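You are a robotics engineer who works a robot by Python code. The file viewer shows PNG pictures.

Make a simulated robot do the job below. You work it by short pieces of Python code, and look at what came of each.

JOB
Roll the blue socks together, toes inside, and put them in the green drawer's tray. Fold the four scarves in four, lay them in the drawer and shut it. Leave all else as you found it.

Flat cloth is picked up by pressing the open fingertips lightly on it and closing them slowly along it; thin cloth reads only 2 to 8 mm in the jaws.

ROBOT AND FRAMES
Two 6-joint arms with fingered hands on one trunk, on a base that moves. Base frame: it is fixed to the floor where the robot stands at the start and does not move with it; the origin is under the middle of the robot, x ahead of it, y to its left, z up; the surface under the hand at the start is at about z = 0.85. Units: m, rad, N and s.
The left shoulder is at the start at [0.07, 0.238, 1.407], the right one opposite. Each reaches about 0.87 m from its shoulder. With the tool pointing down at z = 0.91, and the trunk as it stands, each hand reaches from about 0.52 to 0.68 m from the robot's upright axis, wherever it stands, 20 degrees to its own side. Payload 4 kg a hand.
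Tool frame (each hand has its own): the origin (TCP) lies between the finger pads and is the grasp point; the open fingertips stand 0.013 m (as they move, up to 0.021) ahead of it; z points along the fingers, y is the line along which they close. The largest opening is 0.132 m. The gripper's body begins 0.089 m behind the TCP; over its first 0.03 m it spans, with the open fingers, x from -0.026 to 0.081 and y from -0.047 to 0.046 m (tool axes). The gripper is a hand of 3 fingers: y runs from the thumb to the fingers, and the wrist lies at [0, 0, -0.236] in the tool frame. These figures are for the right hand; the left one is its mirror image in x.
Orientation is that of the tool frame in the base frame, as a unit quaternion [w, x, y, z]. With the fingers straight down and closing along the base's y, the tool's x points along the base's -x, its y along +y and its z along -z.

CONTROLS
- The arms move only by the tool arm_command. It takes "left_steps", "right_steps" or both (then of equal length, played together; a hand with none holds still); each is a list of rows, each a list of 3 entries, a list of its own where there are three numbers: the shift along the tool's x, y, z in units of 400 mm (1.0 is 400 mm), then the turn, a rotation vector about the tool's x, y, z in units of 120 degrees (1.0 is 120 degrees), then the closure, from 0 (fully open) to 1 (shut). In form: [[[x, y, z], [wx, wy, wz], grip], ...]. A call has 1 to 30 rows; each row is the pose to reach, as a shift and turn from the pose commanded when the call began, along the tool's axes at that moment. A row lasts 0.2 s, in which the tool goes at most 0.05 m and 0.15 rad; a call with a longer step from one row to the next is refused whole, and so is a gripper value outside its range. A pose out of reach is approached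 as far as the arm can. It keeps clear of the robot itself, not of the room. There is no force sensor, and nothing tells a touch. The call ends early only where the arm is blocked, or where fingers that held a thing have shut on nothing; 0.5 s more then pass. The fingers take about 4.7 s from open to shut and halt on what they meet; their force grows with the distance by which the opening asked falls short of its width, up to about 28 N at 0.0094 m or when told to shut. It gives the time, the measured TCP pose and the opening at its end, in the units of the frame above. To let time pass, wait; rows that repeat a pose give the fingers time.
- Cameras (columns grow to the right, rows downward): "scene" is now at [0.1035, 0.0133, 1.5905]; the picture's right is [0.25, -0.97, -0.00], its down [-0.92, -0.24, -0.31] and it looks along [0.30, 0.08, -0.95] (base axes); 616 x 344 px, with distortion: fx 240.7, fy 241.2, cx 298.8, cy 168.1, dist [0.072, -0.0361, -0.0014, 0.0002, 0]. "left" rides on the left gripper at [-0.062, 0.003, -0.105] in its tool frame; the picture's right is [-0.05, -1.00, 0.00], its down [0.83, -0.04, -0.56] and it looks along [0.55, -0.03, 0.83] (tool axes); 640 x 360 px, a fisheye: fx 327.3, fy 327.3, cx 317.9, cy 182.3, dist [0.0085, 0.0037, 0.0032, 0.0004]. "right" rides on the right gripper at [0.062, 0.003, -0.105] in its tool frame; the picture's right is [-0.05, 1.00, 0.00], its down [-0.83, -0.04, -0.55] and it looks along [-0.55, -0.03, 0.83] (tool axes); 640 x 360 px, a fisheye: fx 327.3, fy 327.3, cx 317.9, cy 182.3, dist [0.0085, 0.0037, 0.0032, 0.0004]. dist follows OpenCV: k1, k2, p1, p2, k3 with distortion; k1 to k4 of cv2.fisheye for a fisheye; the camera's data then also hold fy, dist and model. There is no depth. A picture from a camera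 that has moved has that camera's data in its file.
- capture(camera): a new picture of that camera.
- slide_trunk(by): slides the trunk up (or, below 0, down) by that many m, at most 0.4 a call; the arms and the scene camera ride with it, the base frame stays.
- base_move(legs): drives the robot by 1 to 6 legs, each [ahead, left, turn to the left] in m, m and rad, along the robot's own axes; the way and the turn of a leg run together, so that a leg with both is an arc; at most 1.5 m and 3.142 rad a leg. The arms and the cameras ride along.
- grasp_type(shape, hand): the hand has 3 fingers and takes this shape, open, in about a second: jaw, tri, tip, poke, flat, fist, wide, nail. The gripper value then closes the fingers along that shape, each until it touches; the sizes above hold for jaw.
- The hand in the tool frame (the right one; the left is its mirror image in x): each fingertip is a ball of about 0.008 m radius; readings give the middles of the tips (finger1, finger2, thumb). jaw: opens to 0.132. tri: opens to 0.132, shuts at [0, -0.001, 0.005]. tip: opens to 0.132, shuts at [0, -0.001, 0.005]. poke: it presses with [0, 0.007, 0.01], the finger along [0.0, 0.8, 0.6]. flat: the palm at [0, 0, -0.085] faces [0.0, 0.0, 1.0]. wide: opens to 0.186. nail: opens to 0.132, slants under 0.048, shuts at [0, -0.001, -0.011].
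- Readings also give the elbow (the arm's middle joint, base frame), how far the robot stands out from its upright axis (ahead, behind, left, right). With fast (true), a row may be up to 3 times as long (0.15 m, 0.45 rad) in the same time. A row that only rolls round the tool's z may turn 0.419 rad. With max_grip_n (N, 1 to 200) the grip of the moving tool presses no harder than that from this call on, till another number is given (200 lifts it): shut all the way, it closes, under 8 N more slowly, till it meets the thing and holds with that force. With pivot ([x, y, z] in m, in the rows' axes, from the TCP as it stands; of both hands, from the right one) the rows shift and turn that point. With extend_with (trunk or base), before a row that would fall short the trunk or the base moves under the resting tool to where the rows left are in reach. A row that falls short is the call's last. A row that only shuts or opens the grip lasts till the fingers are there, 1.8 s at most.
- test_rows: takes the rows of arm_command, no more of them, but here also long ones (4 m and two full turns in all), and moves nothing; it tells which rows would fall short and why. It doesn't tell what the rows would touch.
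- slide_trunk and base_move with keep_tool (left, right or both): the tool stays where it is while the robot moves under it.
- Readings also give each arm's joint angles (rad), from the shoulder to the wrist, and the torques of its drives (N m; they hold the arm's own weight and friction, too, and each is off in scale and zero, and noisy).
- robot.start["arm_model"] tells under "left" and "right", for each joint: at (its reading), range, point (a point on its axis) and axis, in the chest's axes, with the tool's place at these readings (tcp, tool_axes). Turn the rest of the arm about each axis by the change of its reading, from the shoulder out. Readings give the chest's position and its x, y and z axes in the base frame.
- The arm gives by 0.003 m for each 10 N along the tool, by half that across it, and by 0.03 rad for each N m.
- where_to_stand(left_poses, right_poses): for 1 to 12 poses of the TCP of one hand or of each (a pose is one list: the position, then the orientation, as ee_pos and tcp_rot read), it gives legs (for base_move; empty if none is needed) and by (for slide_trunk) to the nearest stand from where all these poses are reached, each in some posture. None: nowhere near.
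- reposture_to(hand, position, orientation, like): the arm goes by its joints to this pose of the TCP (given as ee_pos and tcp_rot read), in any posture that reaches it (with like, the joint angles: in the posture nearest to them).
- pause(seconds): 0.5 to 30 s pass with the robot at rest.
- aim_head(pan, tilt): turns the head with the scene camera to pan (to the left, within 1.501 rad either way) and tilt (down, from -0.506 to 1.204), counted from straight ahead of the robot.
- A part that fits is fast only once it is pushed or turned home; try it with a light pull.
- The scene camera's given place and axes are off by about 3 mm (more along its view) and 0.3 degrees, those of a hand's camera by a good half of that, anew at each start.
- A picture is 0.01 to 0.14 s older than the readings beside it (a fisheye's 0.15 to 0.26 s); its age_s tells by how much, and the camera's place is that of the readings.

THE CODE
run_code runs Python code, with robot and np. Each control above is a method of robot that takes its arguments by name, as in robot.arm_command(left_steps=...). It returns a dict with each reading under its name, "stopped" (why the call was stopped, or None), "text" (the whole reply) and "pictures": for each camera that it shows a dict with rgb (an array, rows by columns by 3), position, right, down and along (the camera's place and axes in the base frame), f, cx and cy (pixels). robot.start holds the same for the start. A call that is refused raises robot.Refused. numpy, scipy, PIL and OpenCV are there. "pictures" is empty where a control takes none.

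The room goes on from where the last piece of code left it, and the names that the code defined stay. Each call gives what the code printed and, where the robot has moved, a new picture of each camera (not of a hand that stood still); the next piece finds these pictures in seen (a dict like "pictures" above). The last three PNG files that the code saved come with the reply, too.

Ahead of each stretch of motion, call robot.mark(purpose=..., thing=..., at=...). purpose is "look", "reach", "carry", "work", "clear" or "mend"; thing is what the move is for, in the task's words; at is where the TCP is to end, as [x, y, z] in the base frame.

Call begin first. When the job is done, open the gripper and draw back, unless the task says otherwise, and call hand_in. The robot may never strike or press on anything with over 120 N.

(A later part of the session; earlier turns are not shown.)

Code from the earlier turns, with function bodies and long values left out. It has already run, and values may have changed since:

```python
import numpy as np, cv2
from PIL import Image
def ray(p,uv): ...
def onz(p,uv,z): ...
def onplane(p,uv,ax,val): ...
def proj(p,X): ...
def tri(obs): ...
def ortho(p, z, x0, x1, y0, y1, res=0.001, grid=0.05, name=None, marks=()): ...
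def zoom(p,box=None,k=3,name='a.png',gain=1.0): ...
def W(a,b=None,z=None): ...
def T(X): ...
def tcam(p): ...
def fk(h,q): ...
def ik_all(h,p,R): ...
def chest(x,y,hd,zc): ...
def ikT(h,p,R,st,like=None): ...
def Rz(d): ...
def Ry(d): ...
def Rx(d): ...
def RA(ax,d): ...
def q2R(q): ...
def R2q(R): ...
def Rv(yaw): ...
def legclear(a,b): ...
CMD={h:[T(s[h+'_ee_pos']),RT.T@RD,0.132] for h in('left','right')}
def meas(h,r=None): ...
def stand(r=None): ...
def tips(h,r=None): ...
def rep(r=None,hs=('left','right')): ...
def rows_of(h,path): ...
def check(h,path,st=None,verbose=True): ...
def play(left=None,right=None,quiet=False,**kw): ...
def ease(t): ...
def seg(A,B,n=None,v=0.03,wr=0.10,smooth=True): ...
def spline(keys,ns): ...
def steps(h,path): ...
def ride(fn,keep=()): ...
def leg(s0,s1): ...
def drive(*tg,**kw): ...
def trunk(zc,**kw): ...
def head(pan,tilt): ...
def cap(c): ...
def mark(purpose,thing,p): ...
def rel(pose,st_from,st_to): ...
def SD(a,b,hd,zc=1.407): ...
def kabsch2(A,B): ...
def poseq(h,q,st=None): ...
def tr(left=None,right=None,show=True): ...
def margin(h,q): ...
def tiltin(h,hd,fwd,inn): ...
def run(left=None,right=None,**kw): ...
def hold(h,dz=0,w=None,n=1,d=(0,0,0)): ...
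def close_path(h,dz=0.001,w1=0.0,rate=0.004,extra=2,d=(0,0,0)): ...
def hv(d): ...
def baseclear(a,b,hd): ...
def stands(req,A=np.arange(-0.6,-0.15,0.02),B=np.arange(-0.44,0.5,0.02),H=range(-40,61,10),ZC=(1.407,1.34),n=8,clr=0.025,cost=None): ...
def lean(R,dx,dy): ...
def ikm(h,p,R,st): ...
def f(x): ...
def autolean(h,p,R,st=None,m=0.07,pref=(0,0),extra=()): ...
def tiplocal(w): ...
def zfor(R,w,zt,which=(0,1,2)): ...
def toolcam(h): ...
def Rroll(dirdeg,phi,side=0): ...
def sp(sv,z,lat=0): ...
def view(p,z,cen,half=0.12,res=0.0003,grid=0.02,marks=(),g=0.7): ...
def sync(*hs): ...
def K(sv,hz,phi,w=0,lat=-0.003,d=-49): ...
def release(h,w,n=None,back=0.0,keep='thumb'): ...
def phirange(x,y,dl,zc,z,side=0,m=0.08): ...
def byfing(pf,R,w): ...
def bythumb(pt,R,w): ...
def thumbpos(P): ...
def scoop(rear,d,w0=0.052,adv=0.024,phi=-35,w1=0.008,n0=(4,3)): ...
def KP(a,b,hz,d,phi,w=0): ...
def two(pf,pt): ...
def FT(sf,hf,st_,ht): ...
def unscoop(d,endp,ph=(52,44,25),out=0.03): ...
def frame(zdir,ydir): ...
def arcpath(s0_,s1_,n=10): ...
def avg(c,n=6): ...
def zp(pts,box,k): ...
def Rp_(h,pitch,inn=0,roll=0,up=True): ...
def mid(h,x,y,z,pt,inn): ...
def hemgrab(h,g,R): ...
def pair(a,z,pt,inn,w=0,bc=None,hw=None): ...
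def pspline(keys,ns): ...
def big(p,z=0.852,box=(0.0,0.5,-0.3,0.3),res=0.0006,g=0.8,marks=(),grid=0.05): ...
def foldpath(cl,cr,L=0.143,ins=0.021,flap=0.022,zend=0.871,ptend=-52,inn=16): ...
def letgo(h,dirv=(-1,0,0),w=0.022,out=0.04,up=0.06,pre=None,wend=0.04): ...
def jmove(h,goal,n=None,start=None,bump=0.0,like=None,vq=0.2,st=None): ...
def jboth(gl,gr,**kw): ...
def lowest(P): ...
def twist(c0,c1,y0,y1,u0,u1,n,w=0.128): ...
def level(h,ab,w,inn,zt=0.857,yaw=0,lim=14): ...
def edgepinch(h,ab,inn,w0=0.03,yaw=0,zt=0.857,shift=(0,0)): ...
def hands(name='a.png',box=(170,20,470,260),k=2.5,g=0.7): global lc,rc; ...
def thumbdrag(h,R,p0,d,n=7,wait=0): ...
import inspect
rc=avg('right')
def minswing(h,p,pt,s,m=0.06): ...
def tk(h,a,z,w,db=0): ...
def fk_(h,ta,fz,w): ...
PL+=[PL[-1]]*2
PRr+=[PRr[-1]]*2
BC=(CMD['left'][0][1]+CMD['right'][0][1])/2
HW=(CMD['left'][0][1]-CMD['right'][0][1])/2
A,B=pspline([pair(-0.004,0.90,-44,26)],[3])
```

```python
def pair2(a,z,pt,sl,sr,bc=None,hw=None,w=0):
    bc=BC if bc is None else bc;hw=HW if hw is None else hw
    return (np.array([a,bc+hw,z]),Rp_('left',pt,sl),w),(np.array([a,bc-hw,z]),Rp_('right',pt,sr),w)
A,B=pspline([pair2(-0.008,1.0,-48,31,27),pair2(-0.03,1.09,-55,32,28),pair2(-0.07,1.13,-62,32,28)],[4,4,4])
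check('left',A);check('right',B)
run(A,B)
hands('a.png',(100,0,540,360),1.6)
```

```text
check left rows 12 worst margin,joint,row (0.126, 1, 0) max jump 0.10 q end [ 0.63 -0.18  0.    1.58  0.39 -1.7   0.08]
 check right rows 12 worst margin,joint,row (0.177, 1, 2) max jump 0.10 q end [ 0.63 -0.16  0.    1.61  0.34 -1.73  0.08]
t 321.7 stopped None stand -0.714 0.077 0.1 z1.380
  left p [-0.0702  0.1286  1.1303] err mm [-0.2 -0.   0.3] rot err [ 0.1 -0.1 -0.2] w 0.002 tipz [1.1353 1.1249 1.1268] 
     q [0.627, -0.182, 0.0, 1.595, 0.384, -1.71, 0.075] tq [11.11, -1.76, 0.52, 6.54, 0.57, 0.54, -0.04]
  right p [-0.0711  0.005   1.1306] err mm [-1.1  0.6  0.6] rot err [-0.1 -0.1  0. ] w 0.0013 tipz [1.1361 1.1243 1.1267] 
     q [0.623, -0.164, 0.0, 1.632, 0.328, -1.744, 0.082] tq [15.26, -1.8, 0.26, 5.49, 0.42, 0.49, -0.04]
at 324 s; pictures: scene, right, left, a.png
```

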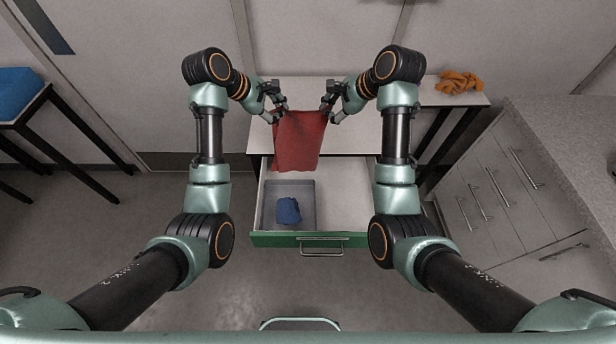

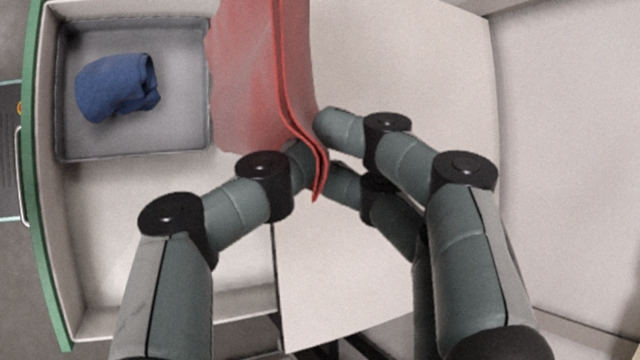

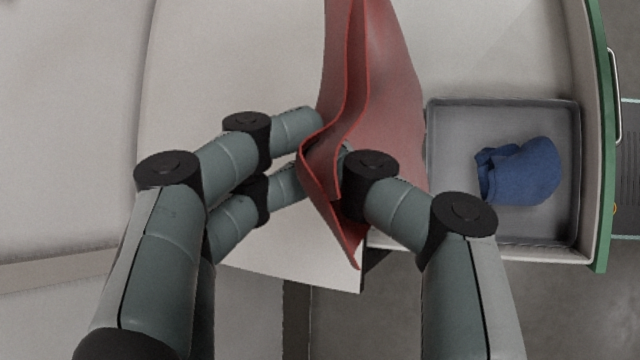

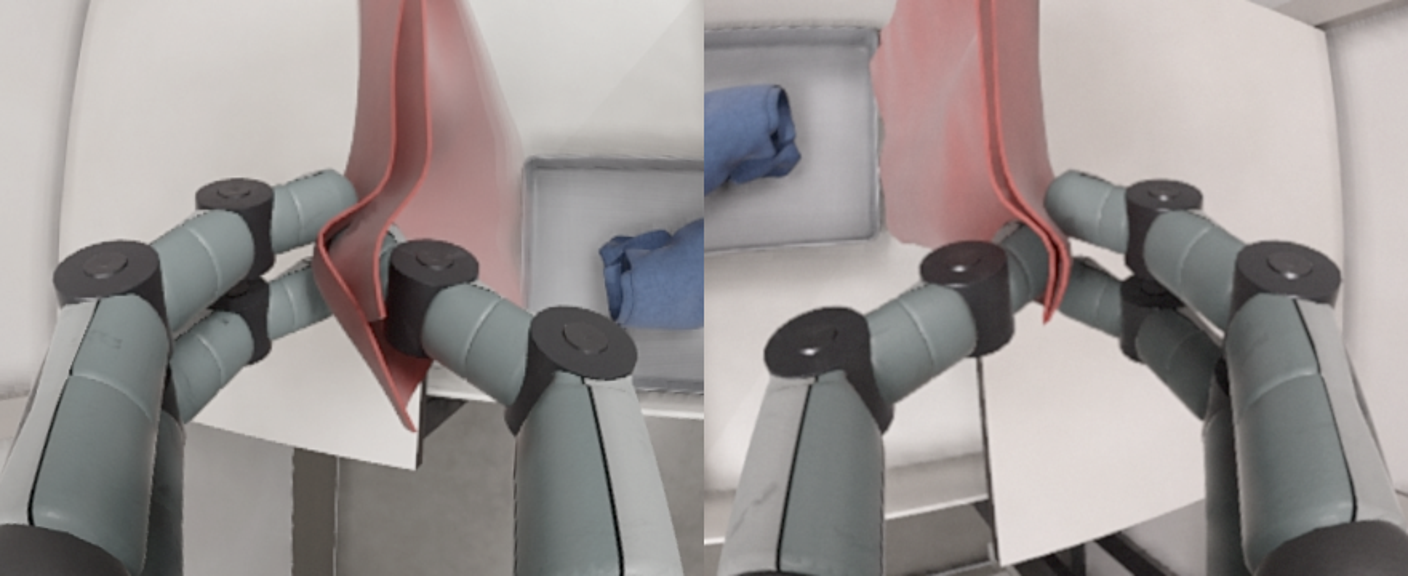

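```python
mark('carry','red scarf',[-0.13,-0.09,1.13])
drive((-0.775,-0.082,0))
sc=avg('scene');zoom(sc,(220,70,400,270),5,'b.png',1.2)
hands('a.png',(100,0,540,360),1.6)
```

```text
t 325.9 stopped None stand -0.775 -0.084 0.1 z1.380
  left p [-0.1311 -0.0326  1.1307] err mm [-0.2 -0.   0.3] rot err [ 0.1 -0.1 -0.2] w 0.002 tipz [1.1356 1.1253 1.1272] 
     q [0.627, -0.182, 0.0, 1.595, 0.382, -1.71, 0.075] tq [11.2, -1.37, 0.45, 6.53, 0.49, 0.61, -0.01]
  right p [-0.1319 -0.1562  1.1305] err mm [-1.1  0.6  0.6] rot err [-0.1 -0.1  0. ] w 0.0013 tipz [1.136  1.1242 1.1266] 
     q [0.623, -0.164, 0.0, 1.632, 0.328, -1.744, 0.082] tq [15.35, -1.84, 0.17, 5.58, 0.33, 0.57, 0.0]
at 328 s; pictures: scene, right, left, b.png, a.png
```

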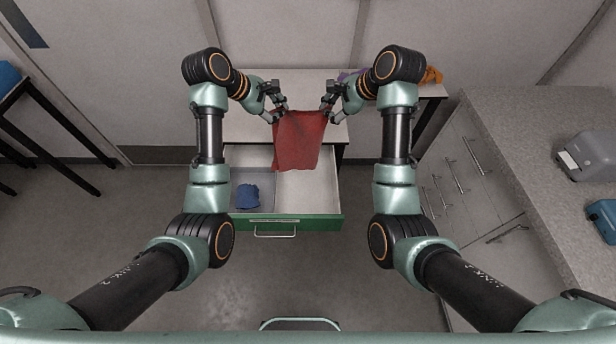

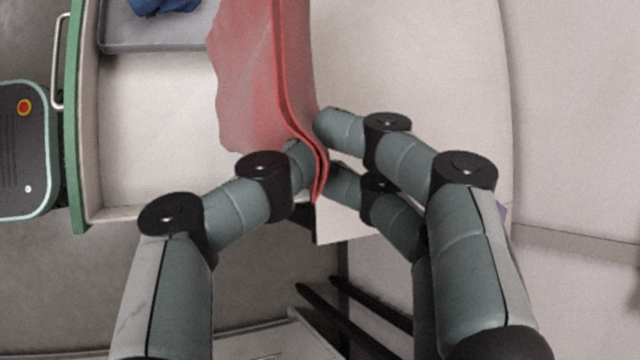

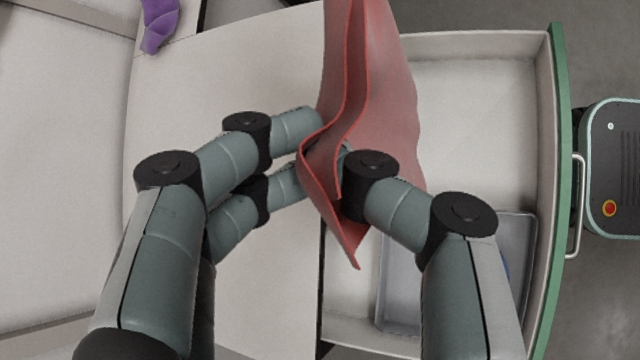

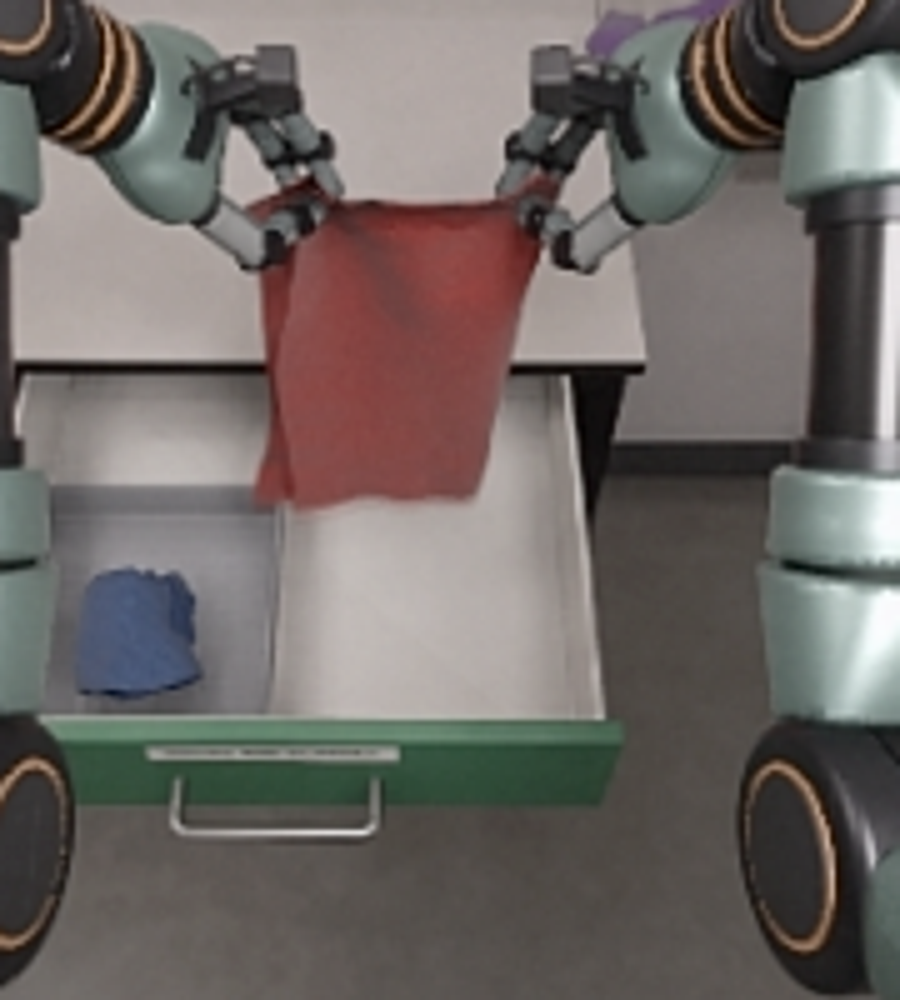

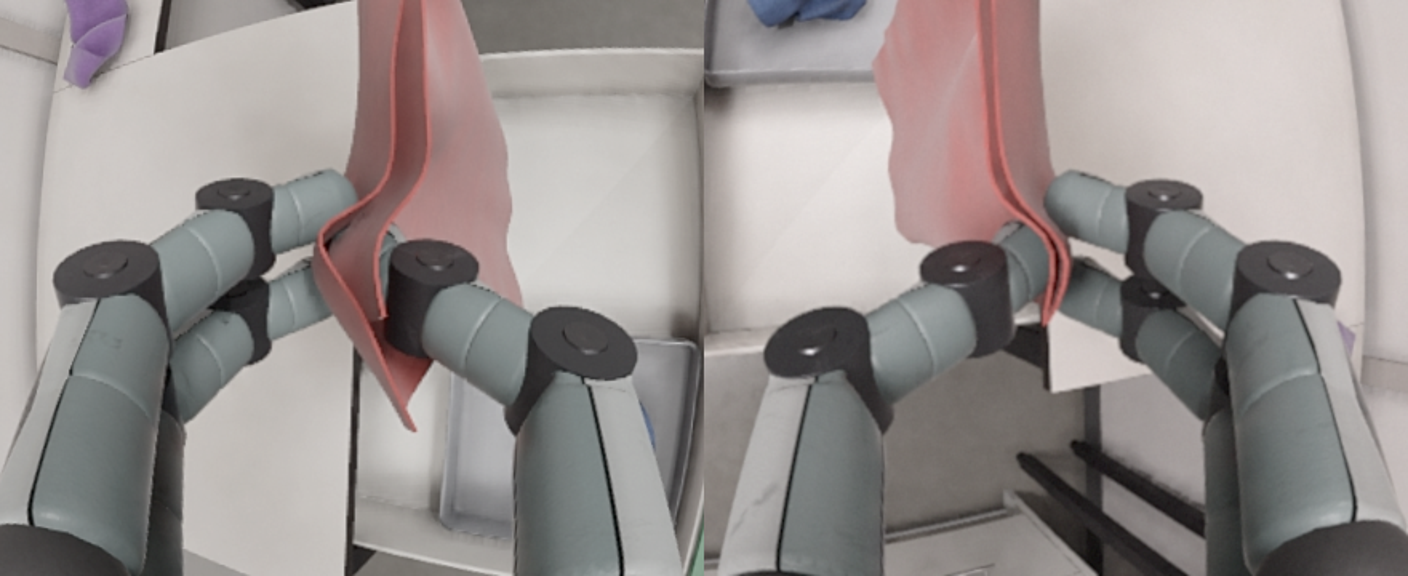

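```python
bx=(220,70,400,270)
u=zp([(476,500),(298,508),(253,502)],bx,5)
print(tri([(sc,u[0]),(rc,(222,149))]));print(tri([(sc,u[1]),(rc,(205.5,41))]))
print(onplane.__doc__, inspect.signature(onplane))
print(onz(sc,u,0.825))
print('tray rim',onz(sc,zp([(281,520),(271,705)],bx,5),0.765),'wall',onz(sc,zp([(575,400),(601,715)],bx,5),0.823),'front inner top',onz(sc,zp([(400,718)],bx,5),0.823))
Image.fromarray(view(rc,0.733,(-0.17,-0.09),half=0.16,res=0.0004,grid=0.02)).save('a.png')
```

```text
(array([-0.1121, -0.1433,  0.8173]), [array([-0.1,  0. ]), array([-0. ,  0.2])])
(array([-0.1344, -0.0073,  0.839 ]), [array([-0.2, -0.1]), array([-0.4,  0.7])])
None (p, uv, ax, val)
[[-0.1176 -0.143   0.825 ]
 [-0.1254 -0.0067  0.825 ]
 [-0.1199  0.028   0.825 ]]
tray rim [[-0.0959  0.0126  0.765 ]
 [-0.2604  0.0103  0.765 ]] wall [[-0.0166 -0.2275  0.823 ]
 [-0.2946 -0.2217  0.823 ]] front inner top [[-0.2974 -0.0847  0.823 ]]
at 328 s; pictures: a.png
```

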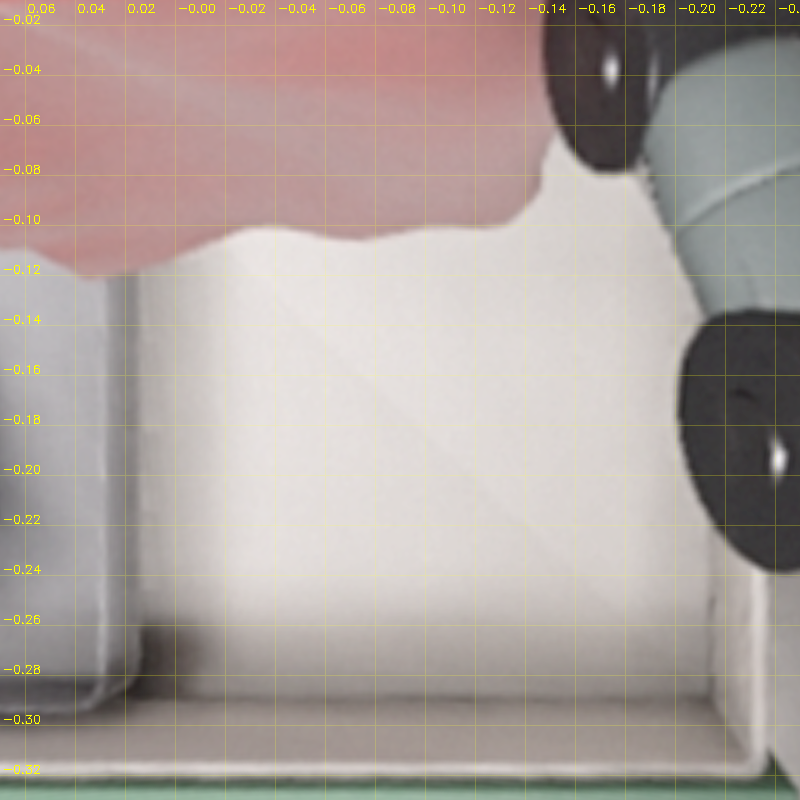

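```python
def pair3(a,z,pt,sl,sr,bc,dzl=0,dal=0,hw=None):
    L,R=pair2(a,z,pt,sl,sr,bc,hw);return (L[0]+[dal,0,dzl],L[1],0),R
keys=[pair3(-0.185,1.105,-62,38,33,-0.102,-0.010),pair3(-0.208,1.066,-62,41,33,-0.103,-0.010),pair3(-0.167,1.025,-58,37,29,-0.101,-0.010),pair3(-0.10,0.957,-52,29,22,-0.098,-0.010),pair3(-0.032,0.889,-47,19,15,-0.096,-0.009)]
A,B=pspline(keys,[5,5,4,5,6])
check('left',A);check('right',B);print(steps('left',A),tr(A,B))
print([round(ikT('left',p,R,stand())[1],2) for p,R,w in A]);print([round(ikT('right',p,R,stand())[1],2) for p,R,w in B])
```

```text
check left rows 25 worst margin,joint,row (0.027, 1, 7) max jump 0.18 q end [ 0.74 -0.18  0.    0.52  0.3  -0.52 -0.27]
 check right rows 25 worst margin,joint,row (0.034, 1, 16) max jump 0.14 q end [ 0.66 -0.18  0.    0.69  0.15 -0.61 -0.14]
(np.float64(0.0202), np.float64(0.035)) True
[np.float64(0.11), np.float64(0.09), np.float64(0.07), np.float64(0.05), np.float64(0.05), np.float64(0.04), np.float64(0.03), np.float64(0.03), np.float64(0.04), np.float64(0.05), np.float64(0.04), np.float64(0.03), np.float64(0.03), np.float64(0.04), np.float64(0.03), np.float64(0.04), np.float64(0.04), np.float64(0.05), np.float64(0.06), np.float64(0.07), np.float64(0.09), np.float64(0.11), np.float64(0.13), np.float64(0.15), np.float64(0.19)]
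[np.float64(0.18), np.float64(0.18), np.float64(0.18), np.float64(0.19), np.float64(0.19), np.float64(0.17), np.float64(0.16), np.float64(0.14), np.float64(0.12), np.float64(0.13), np.float64(0.1), np.float64(0.08), np.float64(0.07), np.float64(0.06), np.float64(0.04), np.float64(0.04), np.float64(0.03), np.float64(0.04), np.float64(0.04), np.float64(0.06), np.float64(0.07), np.float64(0.09), np.float64(0.11), np.float64(0.14), np.float64(0.17)]
at 328 s; pictures: scene
```

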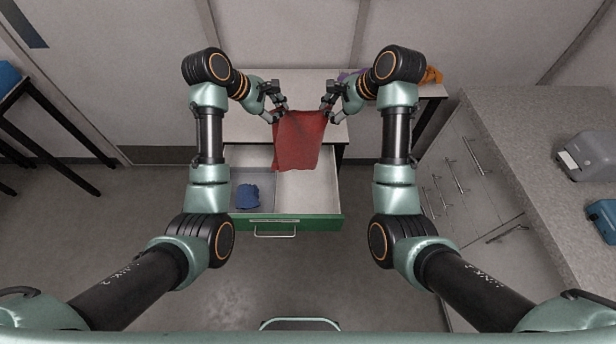

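```python
keys=[pair3(-0.185,1.105,-62,39,32,-0.102,-0.010),pair3(-0.208,1.066,-62,42,32,-0.103,-0.010),pair3(-0.167,1.025,-58,38,30,-0.101,-0.010),pair3(-0.10,0.957,-52,30,24,-0.098,-0.010),pair3(-0.032,0.889,-47,19,15,-0.096,-0.009)]
A,B=pspline(keys,[5,5,4,5,6])
mark('work','red scarf',B[-1][0])
run(A[:16],B[:16])
sc=avg('scene');zoom(sc,(220,70,400,270),5,'b.png',1.2)
```

```text
t 331.2 stopped None stand -0.775 -0.083 0.1 z1.380
  left p [-0.1404 -0.0365  0.9883] err mm [ 0.6  1.1 -0.3] rot err [-0.   0.  -0.1] w 0.002 tipz [0.9942 0.9839 0.9845] 
     q [0.365, -0.148, 0.0, 1.475, 0.487, -1.292, -0.185] tq [9.11, -2.68, 0.63, 7.6, 0.45, 0.59, 0.03]
  right p [-0.1414 -0.1602  0.9989] err mm [-0.4  1.7  0.3] rot err [-0.3  0.1  0.1] w 0.0013 tipz [1.0049 0.9938 0.9946] 
     q [0.349, -0.147, 0.0, 1.578, 0.346, -1.353, -0.119] tq [11.84, -2.35, 0.31, 7.06, 0.3, 0.6, -0.03]
at 332 s; pictures: scene, right, left, b.png
```

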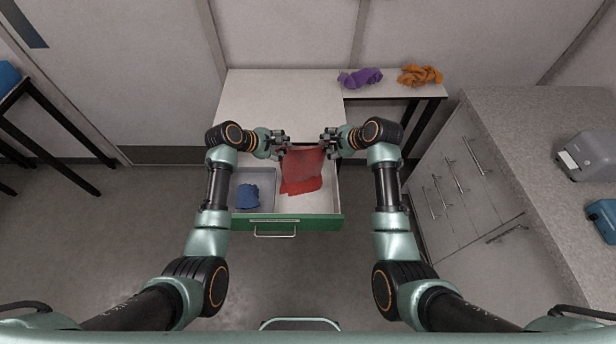

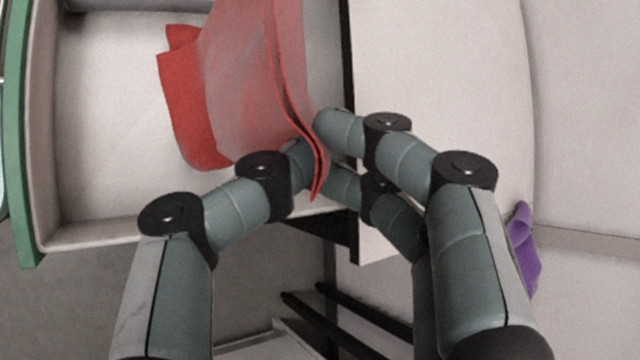

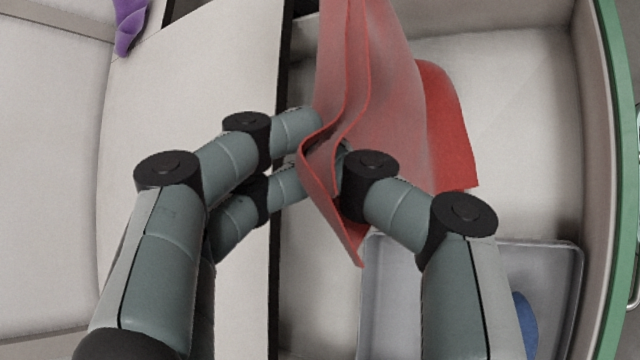

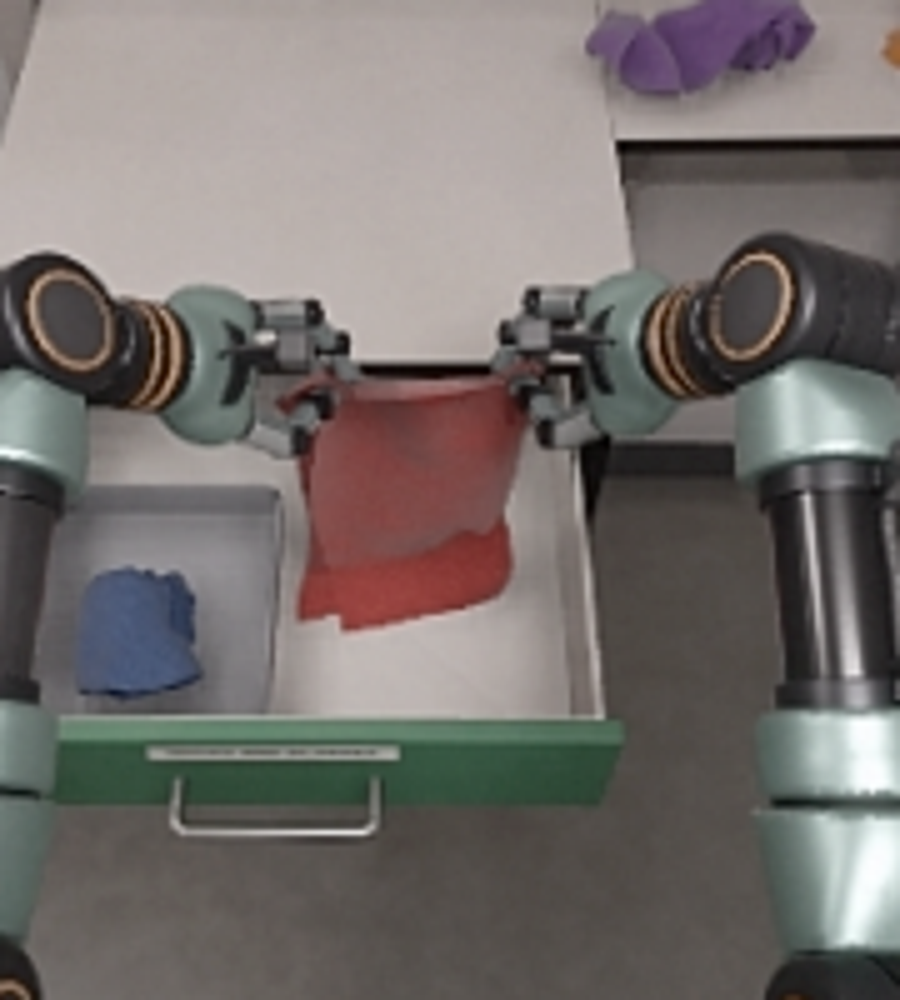

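```python
lc=avg('left');rc=avg('right')
Image.fromarray(np.hstack([view(c_,0.735,(-0.15,-0.09),half=0.12,res=0.0003,grid=0.02) for c_ in (lc,rc)])).save('a.png')
Image.fromarray(view(sc,0.735,(-0.15,-0.09),half=0.12,res=0.0003,grid=0.02)).save('b.png')
zoom(rc,(140,0,260,200),6,'c.png',1.4)
```

```text
at 332 s; pictures: a.png, b.png, c.png
```

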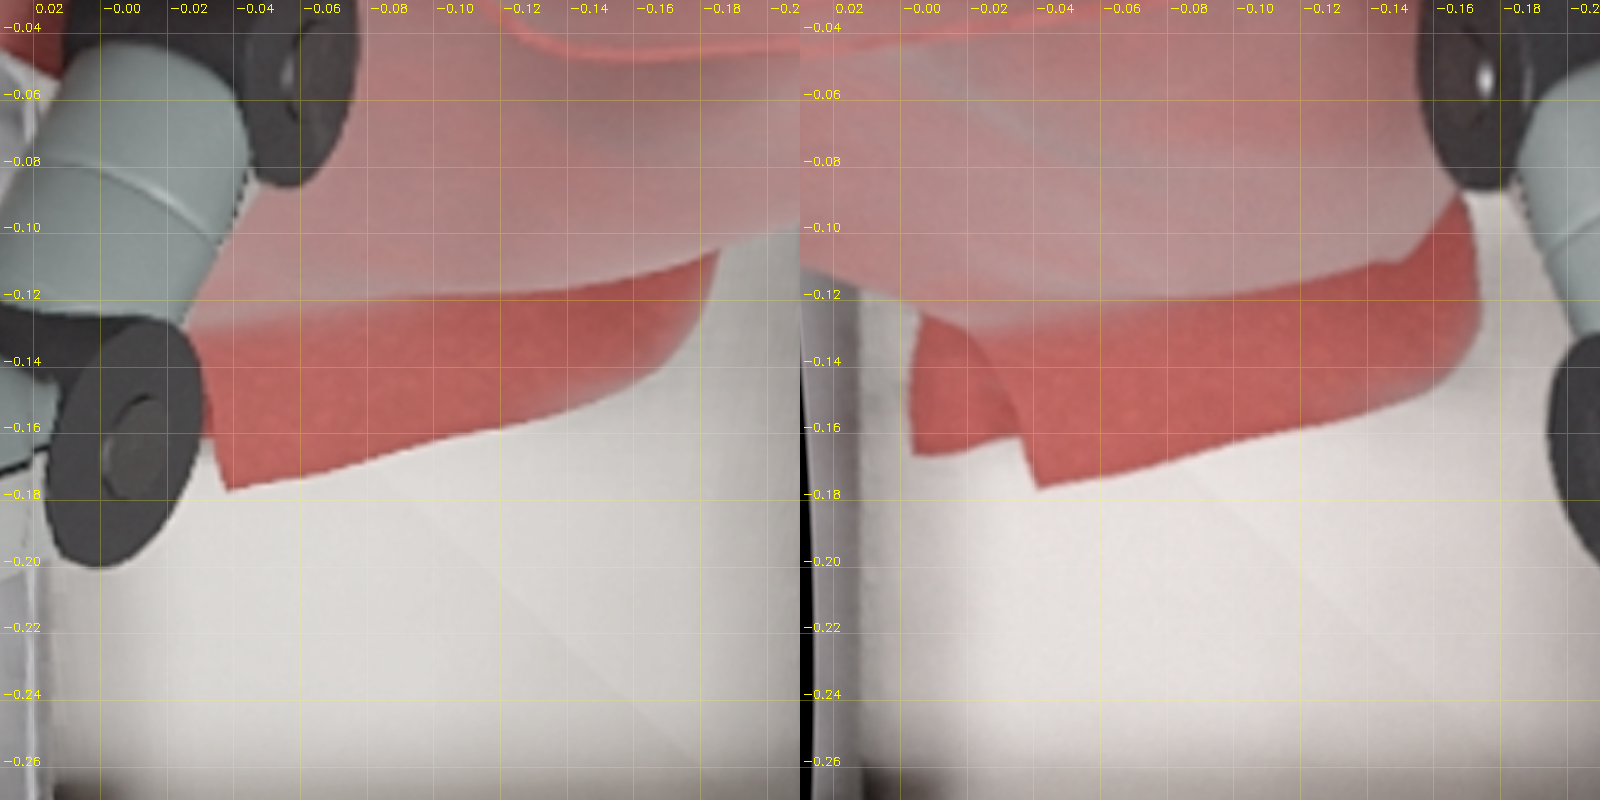

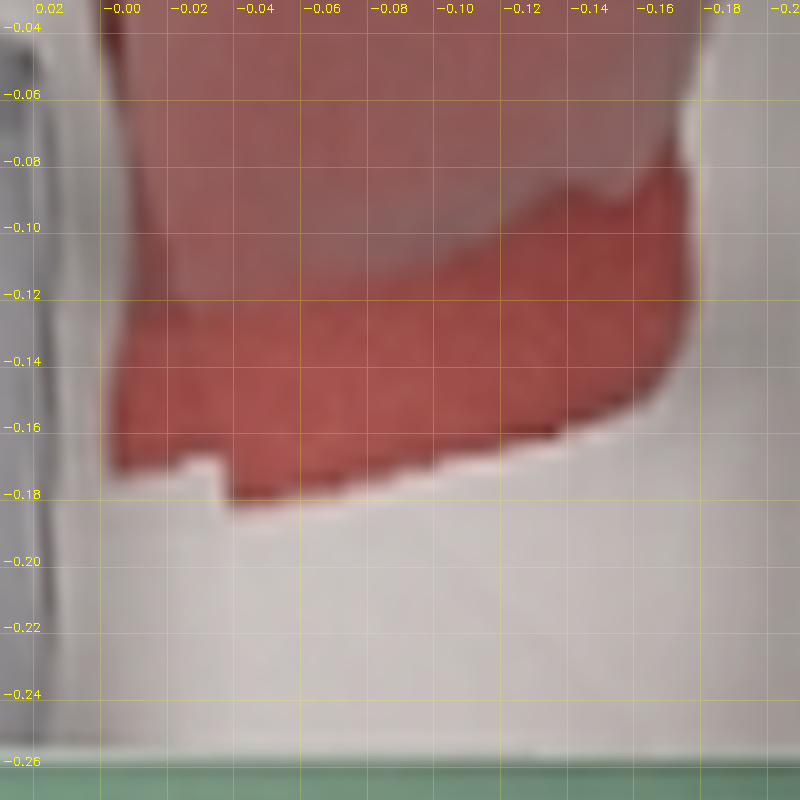

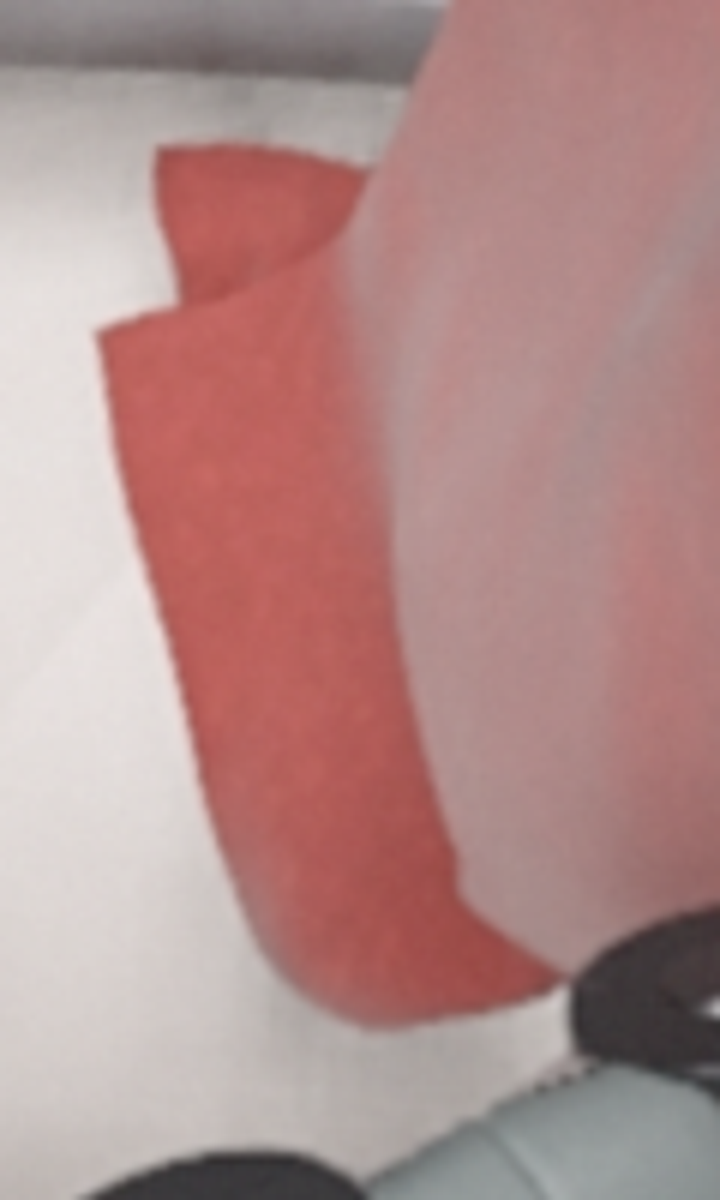

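```python
keys=[pair3(-0.19,1.058,-60,40,31,-0.101,-0.010),pair3(-0.245,1.064,-66,45,35,-0.101,-0.010)]
A,B=pspline(keys,[5,6])
check('left',A);check('right',B);print(steps('left',A),tr(A,B))
print([round(ikT('left',p,R,stand())[1],2) for p,R,w in A]);print([round(ikT('right',p,R,stand())[1],2) for p,R,w in B])
mark('mend','red scarf',B[-1][0])
if tr(A,B):
    run(A,B)
    sc=avg('scene');zoom(sc,(220,70,400,270),5,'b.png',1.2)
```

```text
check left rows 11 worst margin,joint,row (0.044, 1, 1) max jump 0.06 q end [ 0.23 -0.1   0.    1.86  0.69 -1.66  0.05]
 check right rows 11 worst margin,joint,row (0.069, 1, 1) max jump 0.07 q end [ 0.25 -0.09  0.    1.95  0.53 -1.77  0.1 ]
(np.float64(0.0194), np.float64(0.024)) True
[np.float64(0.05), np.float64(0.04), np.float64(0.04), np.float64(0.05), np.float64(0.06), np.float64(0.07), np.float64(0.08), np.float64(0.09), np.float64(0.1), np.float64(0.11), np.float64(0.13)]
[np.float64(0.07), np.float64(0.07), np.float64(0.07), np.float64(0.07), np.float64(0.08), np.float64(0.09), np.float64(0.1), np.float64(0.11), np.float64(0.12), np.float64(0.13), np.float64(0.15)]
t 334.8 stopped None stand -0.776 -0.083 0.1 z1.380
  left p [-0.2456 -0.0376  1.0535] err mm [-0.6  1.3 -0.5] rot err [ 0.1  0.1 -0.2] w 0.0006 tipz [1.0598 1.0459 1.0506] 
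     q [0.234, -0.098, 0.0, 1.859, 0.693, -1.667, 0.047] tq [8.0, -0.59, 0.52, 7.25, 0.55, 0.37, 0.05]
  right p [-0.2463 -0.1614  1.064 ] err mm [-1.3  1.8 -0. ] rot err [-0.2 -0.3  0.2] w 0.0001 tipz [1.0698 1.056  1.0604] 
     q [0.248, -0.105, 0.0, 1.963, 0.515, -1.772, 0.087] tq [10.99, -1.47, 0.18, 5.79, 0.32, 0.44, -0.02]
at 336 s; pictures: scene, right, left, b.png
```

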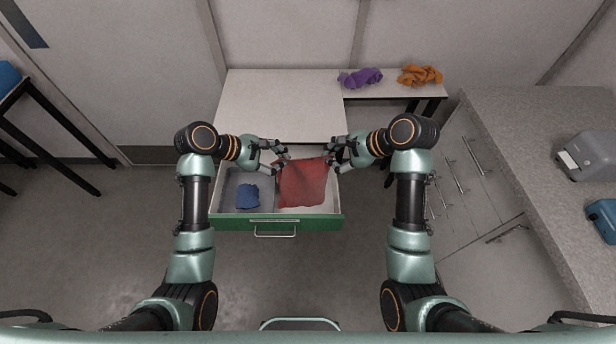

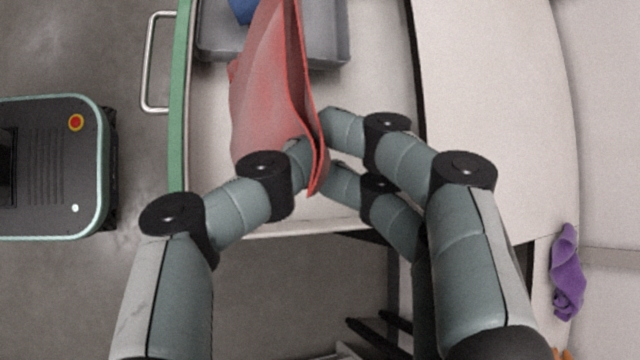

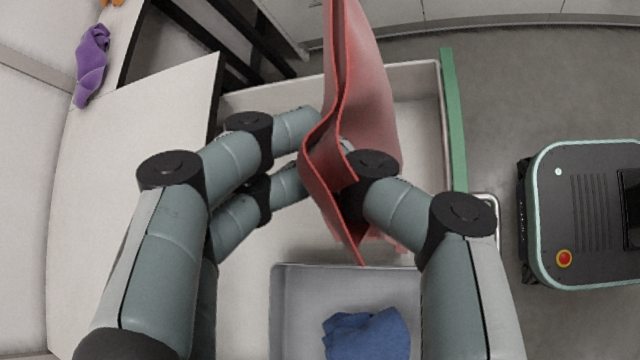

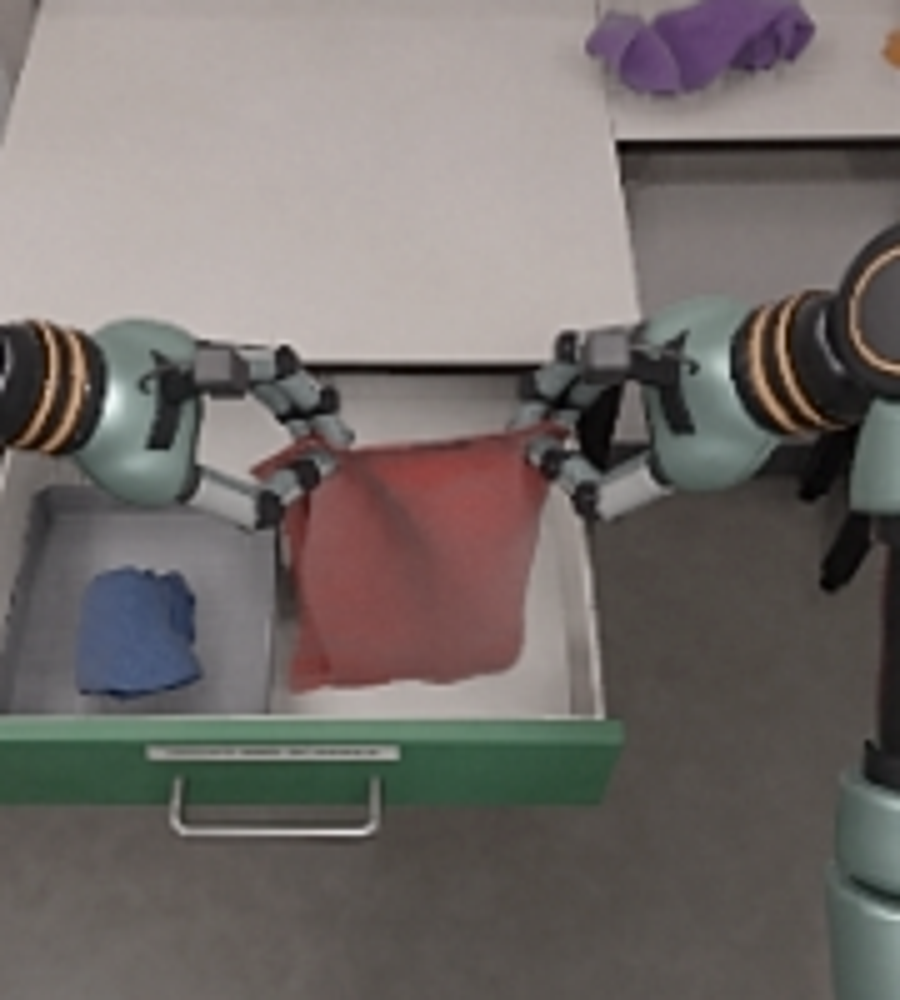

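```python
sc=avg('scene',12);lc=avg('left');rc=avg('right')
zoom(sc,(265,175,345,220),12,'a.png',1.3)
zoom(lc,(330,20,450,280),4,'b.png',1.4)
zoom(rc,(200,30,300,200),6,'c.png',1.4)
for z in (0.735,0.75,0.765): print(z,proj(sc,[[-0.235,-0.17,z],[-0.235,0,z]]).round(1).tolist(),proj(lc,[[-0.235,-0.17,z]]).round(1).tolist(),proj(rc,[[-0.235,-0.17,z]]).round(1).tolist())
```

```text
0.735 [[321.5, 207.9], [277.5, 207.8]] [[399.6, 128.9]] [[231.9, 191.3]]
0.75 [[321.8, 206.2], [277.2, 206.1]] [[398.0, 125.1]] [[233.3, 191.2]]
0.765 [[322.1, 204.3], [276.9, 204.3]] [[396.4, 121.0]] [[234.9, 191.1]]
at 336 s; pictures: a.png, b.png, c.png
```

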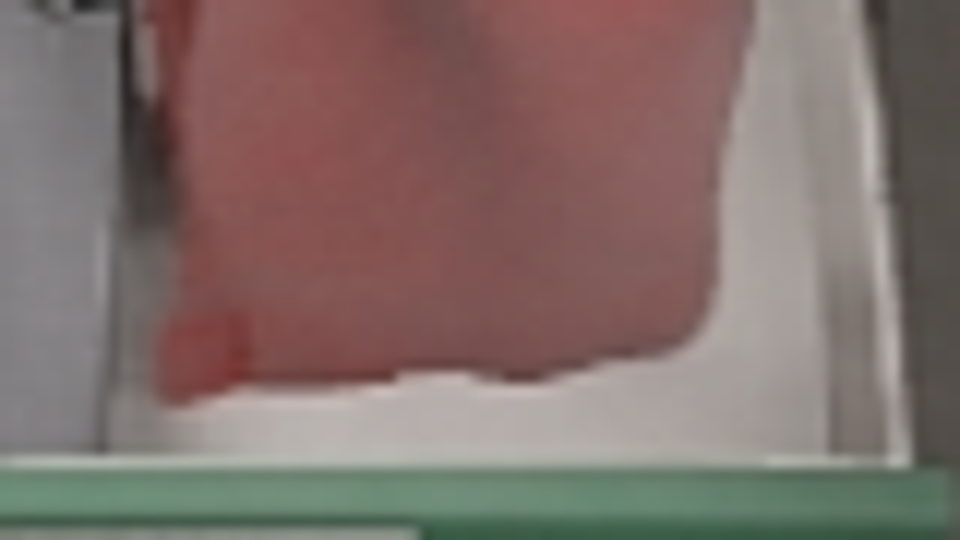

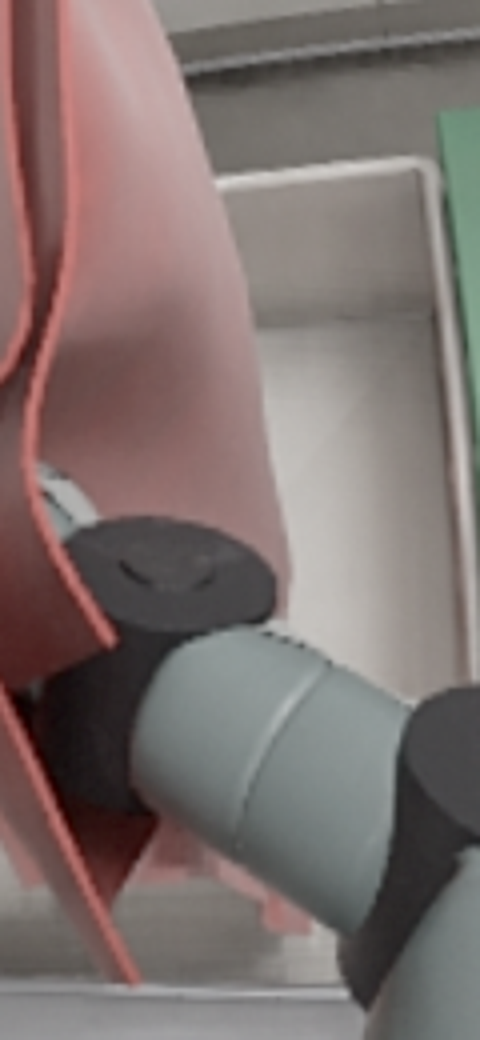

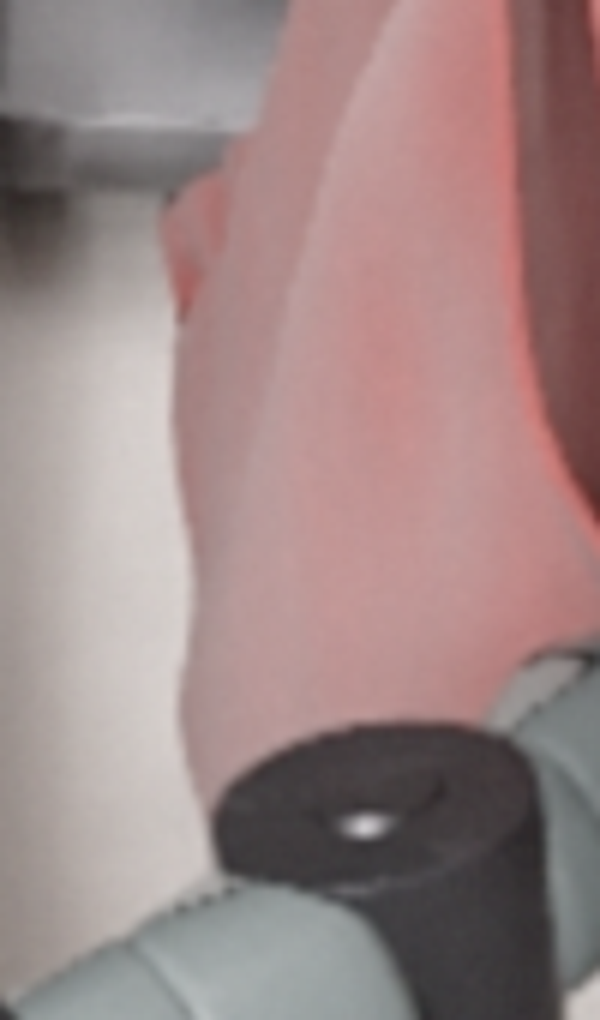

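```python
keys=[pair3(-0.225,1.050,-64,43,33,-0.101,-0.008),pair3(-0.185,1.038,-60,39,31,-0.101,-0.008),pair3(-0.145,1.020,-57,36,28,-0.10,-0.008),pair3(-0.12,0.992,-54,33,26,-0.099,-0.008)]
A,B=pspline(keys,[3,4,4,3])
mark('work','red scarf',[-0.03,-0.158,0.889])
run(A,B)
sc=avg('scene');lc=avg('left');rc=avg('right')
Image.fromarray(np.hstack([view(c_,0.735,(-0.15,-0.09),half=0.12,res=0.0003,grid=0.02) for c_ in (lc,rc)])).save('a.png')
```

```text
t 339.1 stopped None stand -0.775 -0.083 0.1 z1.380
  left p [-0.1194 -0.0365  0.9842] err mm [0.6 0.4 0.2] rot err [ 0.1  0.1 -0.2] w 0.0 tipz [0.989  0.9803 0.979 ] 
     q [0.412, -0.155, 0.0, 1.393, 0.452, -1.23, -0.202] tq [9.39, -2.93, 0.65, 8.04, 0.45, 0.52, 0.05]
  right p [-0.121  -0.1603  0.992 ] err mm [-1.   0.8  0. ] rot err [ 0.  -0.3  0.1] w 0.0001 tipz [0.9973 0.9875 0.9876] 
     q [0.384, -0.15, 0.0, 1.496, 0.323, -1.272, -0.136] tq [12.94, -2.7, 0.0, 6.99, 0.4, 0.53, 0.04]
at 340 s; pictures: scene, right, left, a.png
```

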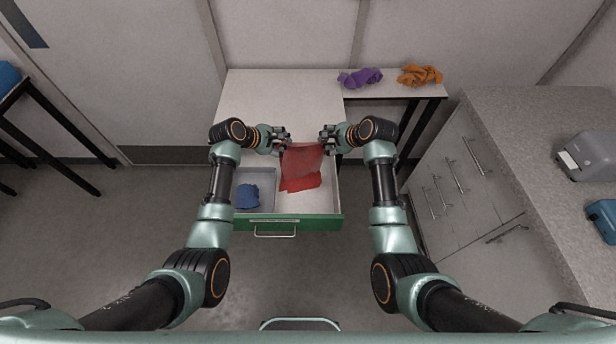

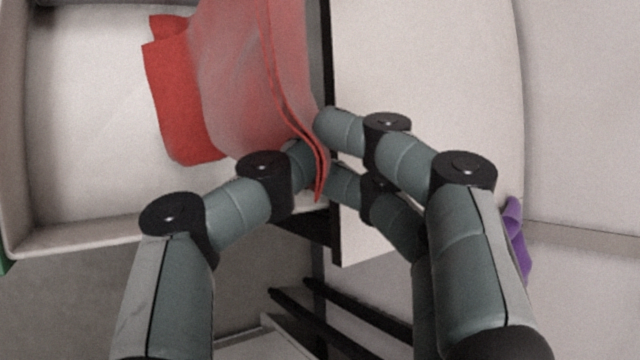

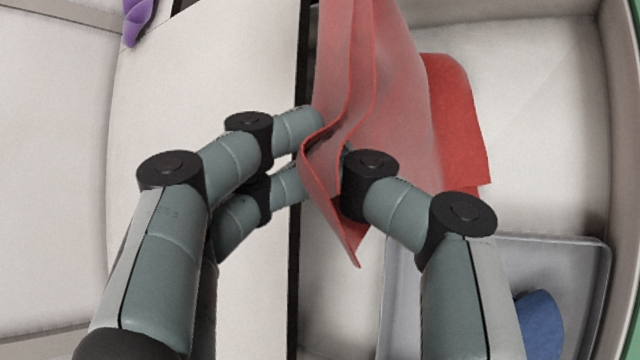

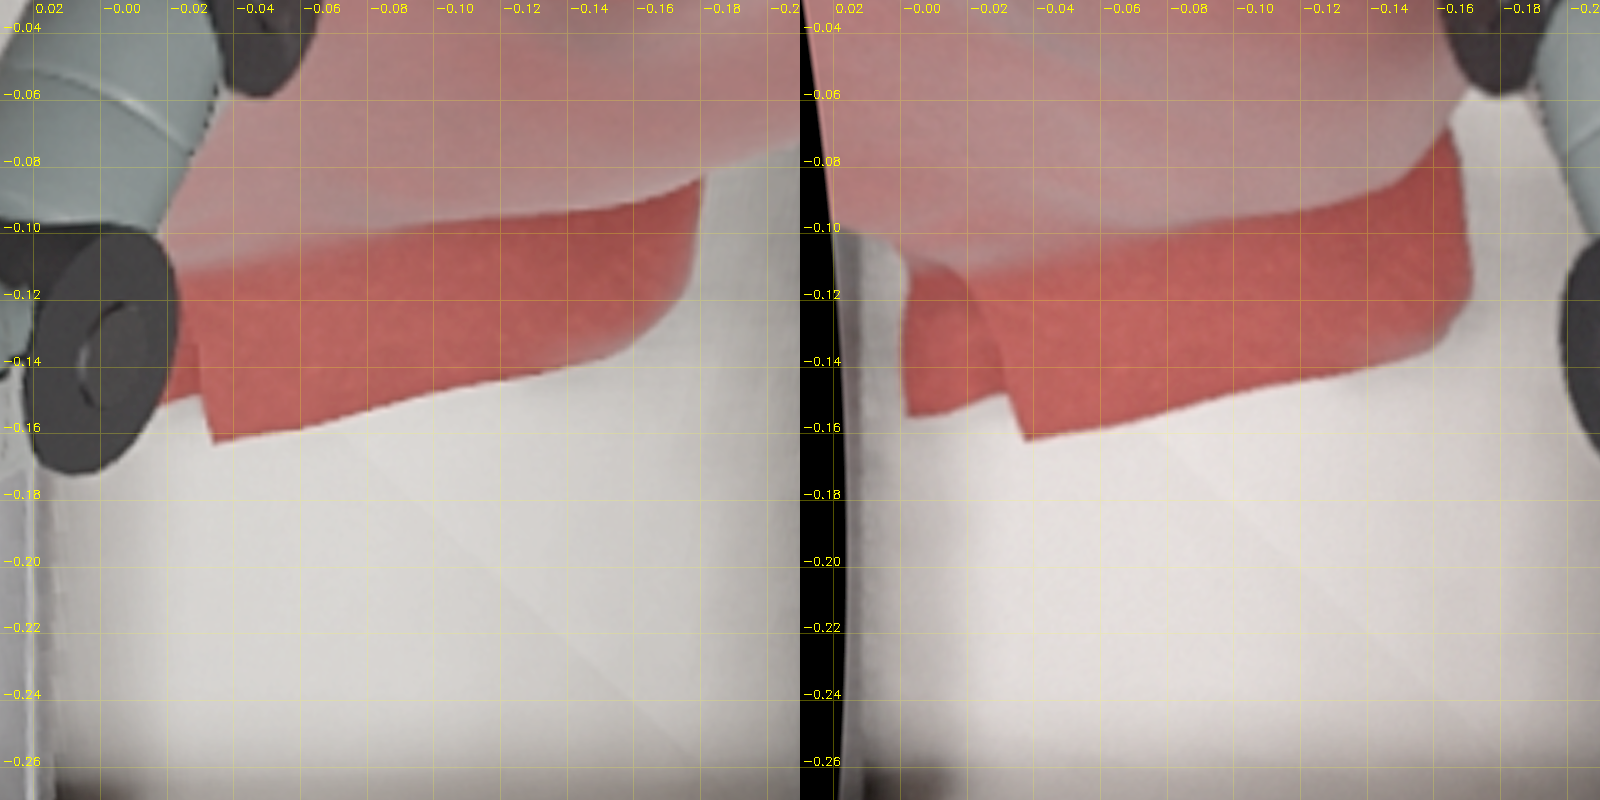

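```python
keys=[pair3(-0.07,0.942,-50,27,21,-0.098,-0.008),pair3(-0.024,0.892,-46,19,15,-0.096,-0.006),pair3(-0.036,0.868,-48,19,15,-0.096,-0.004,0.002),pair3(-0.08,0.83,-55,21,16,-0.096,-0.002,0.005),pair3(-0.116,0.785,-62,21,16,-0.096,0,0.008)]
A,B=pspline(keys,[4,5,3,4,4])
check('left',A);check('right',B)
print([round(ikT('left',p,R,stand())[1],2) for p,R,w in A]);print([round(ikT('right',p,R,stand())[1],2) for p,R,w in B]);print(tr(A,B))
for pt in (-55,-60,-65,-70):
  print(pt,[round(ikT(h,np.array([a,b,0.75]),Rp_(h,pt,sw),stand())[1],2) for h,a,b,sw in (('left',-0.12,-0.034,21),('right',-0.128,-0.158,16),('left',-0.17,-0.034,21),('right',-0.175,-0.158,16))])
```

```text
check left rows 20 worst margin,joint,row (-9.0, -1, 18) max jump 0.13 q end [ 0.75 -0.17  0.    0.32  0.4  -0.55 -0.31]
 check right rows 20 worst margin,joint,row (0.086, 1, 0) max jump 0.12 q end [ 0.63 -0.16  0.    0.51  0.2  -0.66 -0.13]
[np.float64(0.08), np.float64(0.09), np.float64(0.1), np.float64(0.12), np.float64(0.13), np.float64(0.16), np.float64(0.18), np.float64(0.2), np.float64(0.17), np.float64(0.07), np.float64(0.02), np.float64(-0.02), np.float64(-0.06), np.float64(0.04), np.float64(0.11), np.float64(0.12), np.float64(0.09), np.float64(0.02), -9, -9]
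[np.float64(0.09), np.float64(0.09), np.float64(0.1), np.float64(0.11), np.float64(0.13), np.float64(0.15), np.float64(0.17), np.float64(0.19), np.float64(0.19), np.float64(0.21), np.float64(0.21), np.float64(0.2), np.float64(0.2), np.float64(0.19), np.float64(0.17), np.float64(0.16), np.float64(0.16), np.float64(0.16), np.float64(0.17), np.float64(0.18)]
TEST {'left hand would fall short': 'row 20 (row 20: the arm is stretched; short by 0.013 m and 0.035 rad; the last pose is in reach with the trunk moved by -0.1 m; with extend_with the robot looks for a place from which the rows are in reach)'} idx [ 0  1  2  3  4  5  6  7  8  9 10 11 12 13 14 15 16 17 18 19]
False
-55 [-9, np.float64(0.03), np.float64(-0.0), np.float64(-0.02)]
-60 [-9, -9, np.float64(0.03), np.float64(0.0)]
-65 [-9, -9, np.float64(0.08), np.float64(0.05)]
-70 [-9, -9, np.float64(0.15), np.float64(0.1)]
at 340 s; pictures: scene
```

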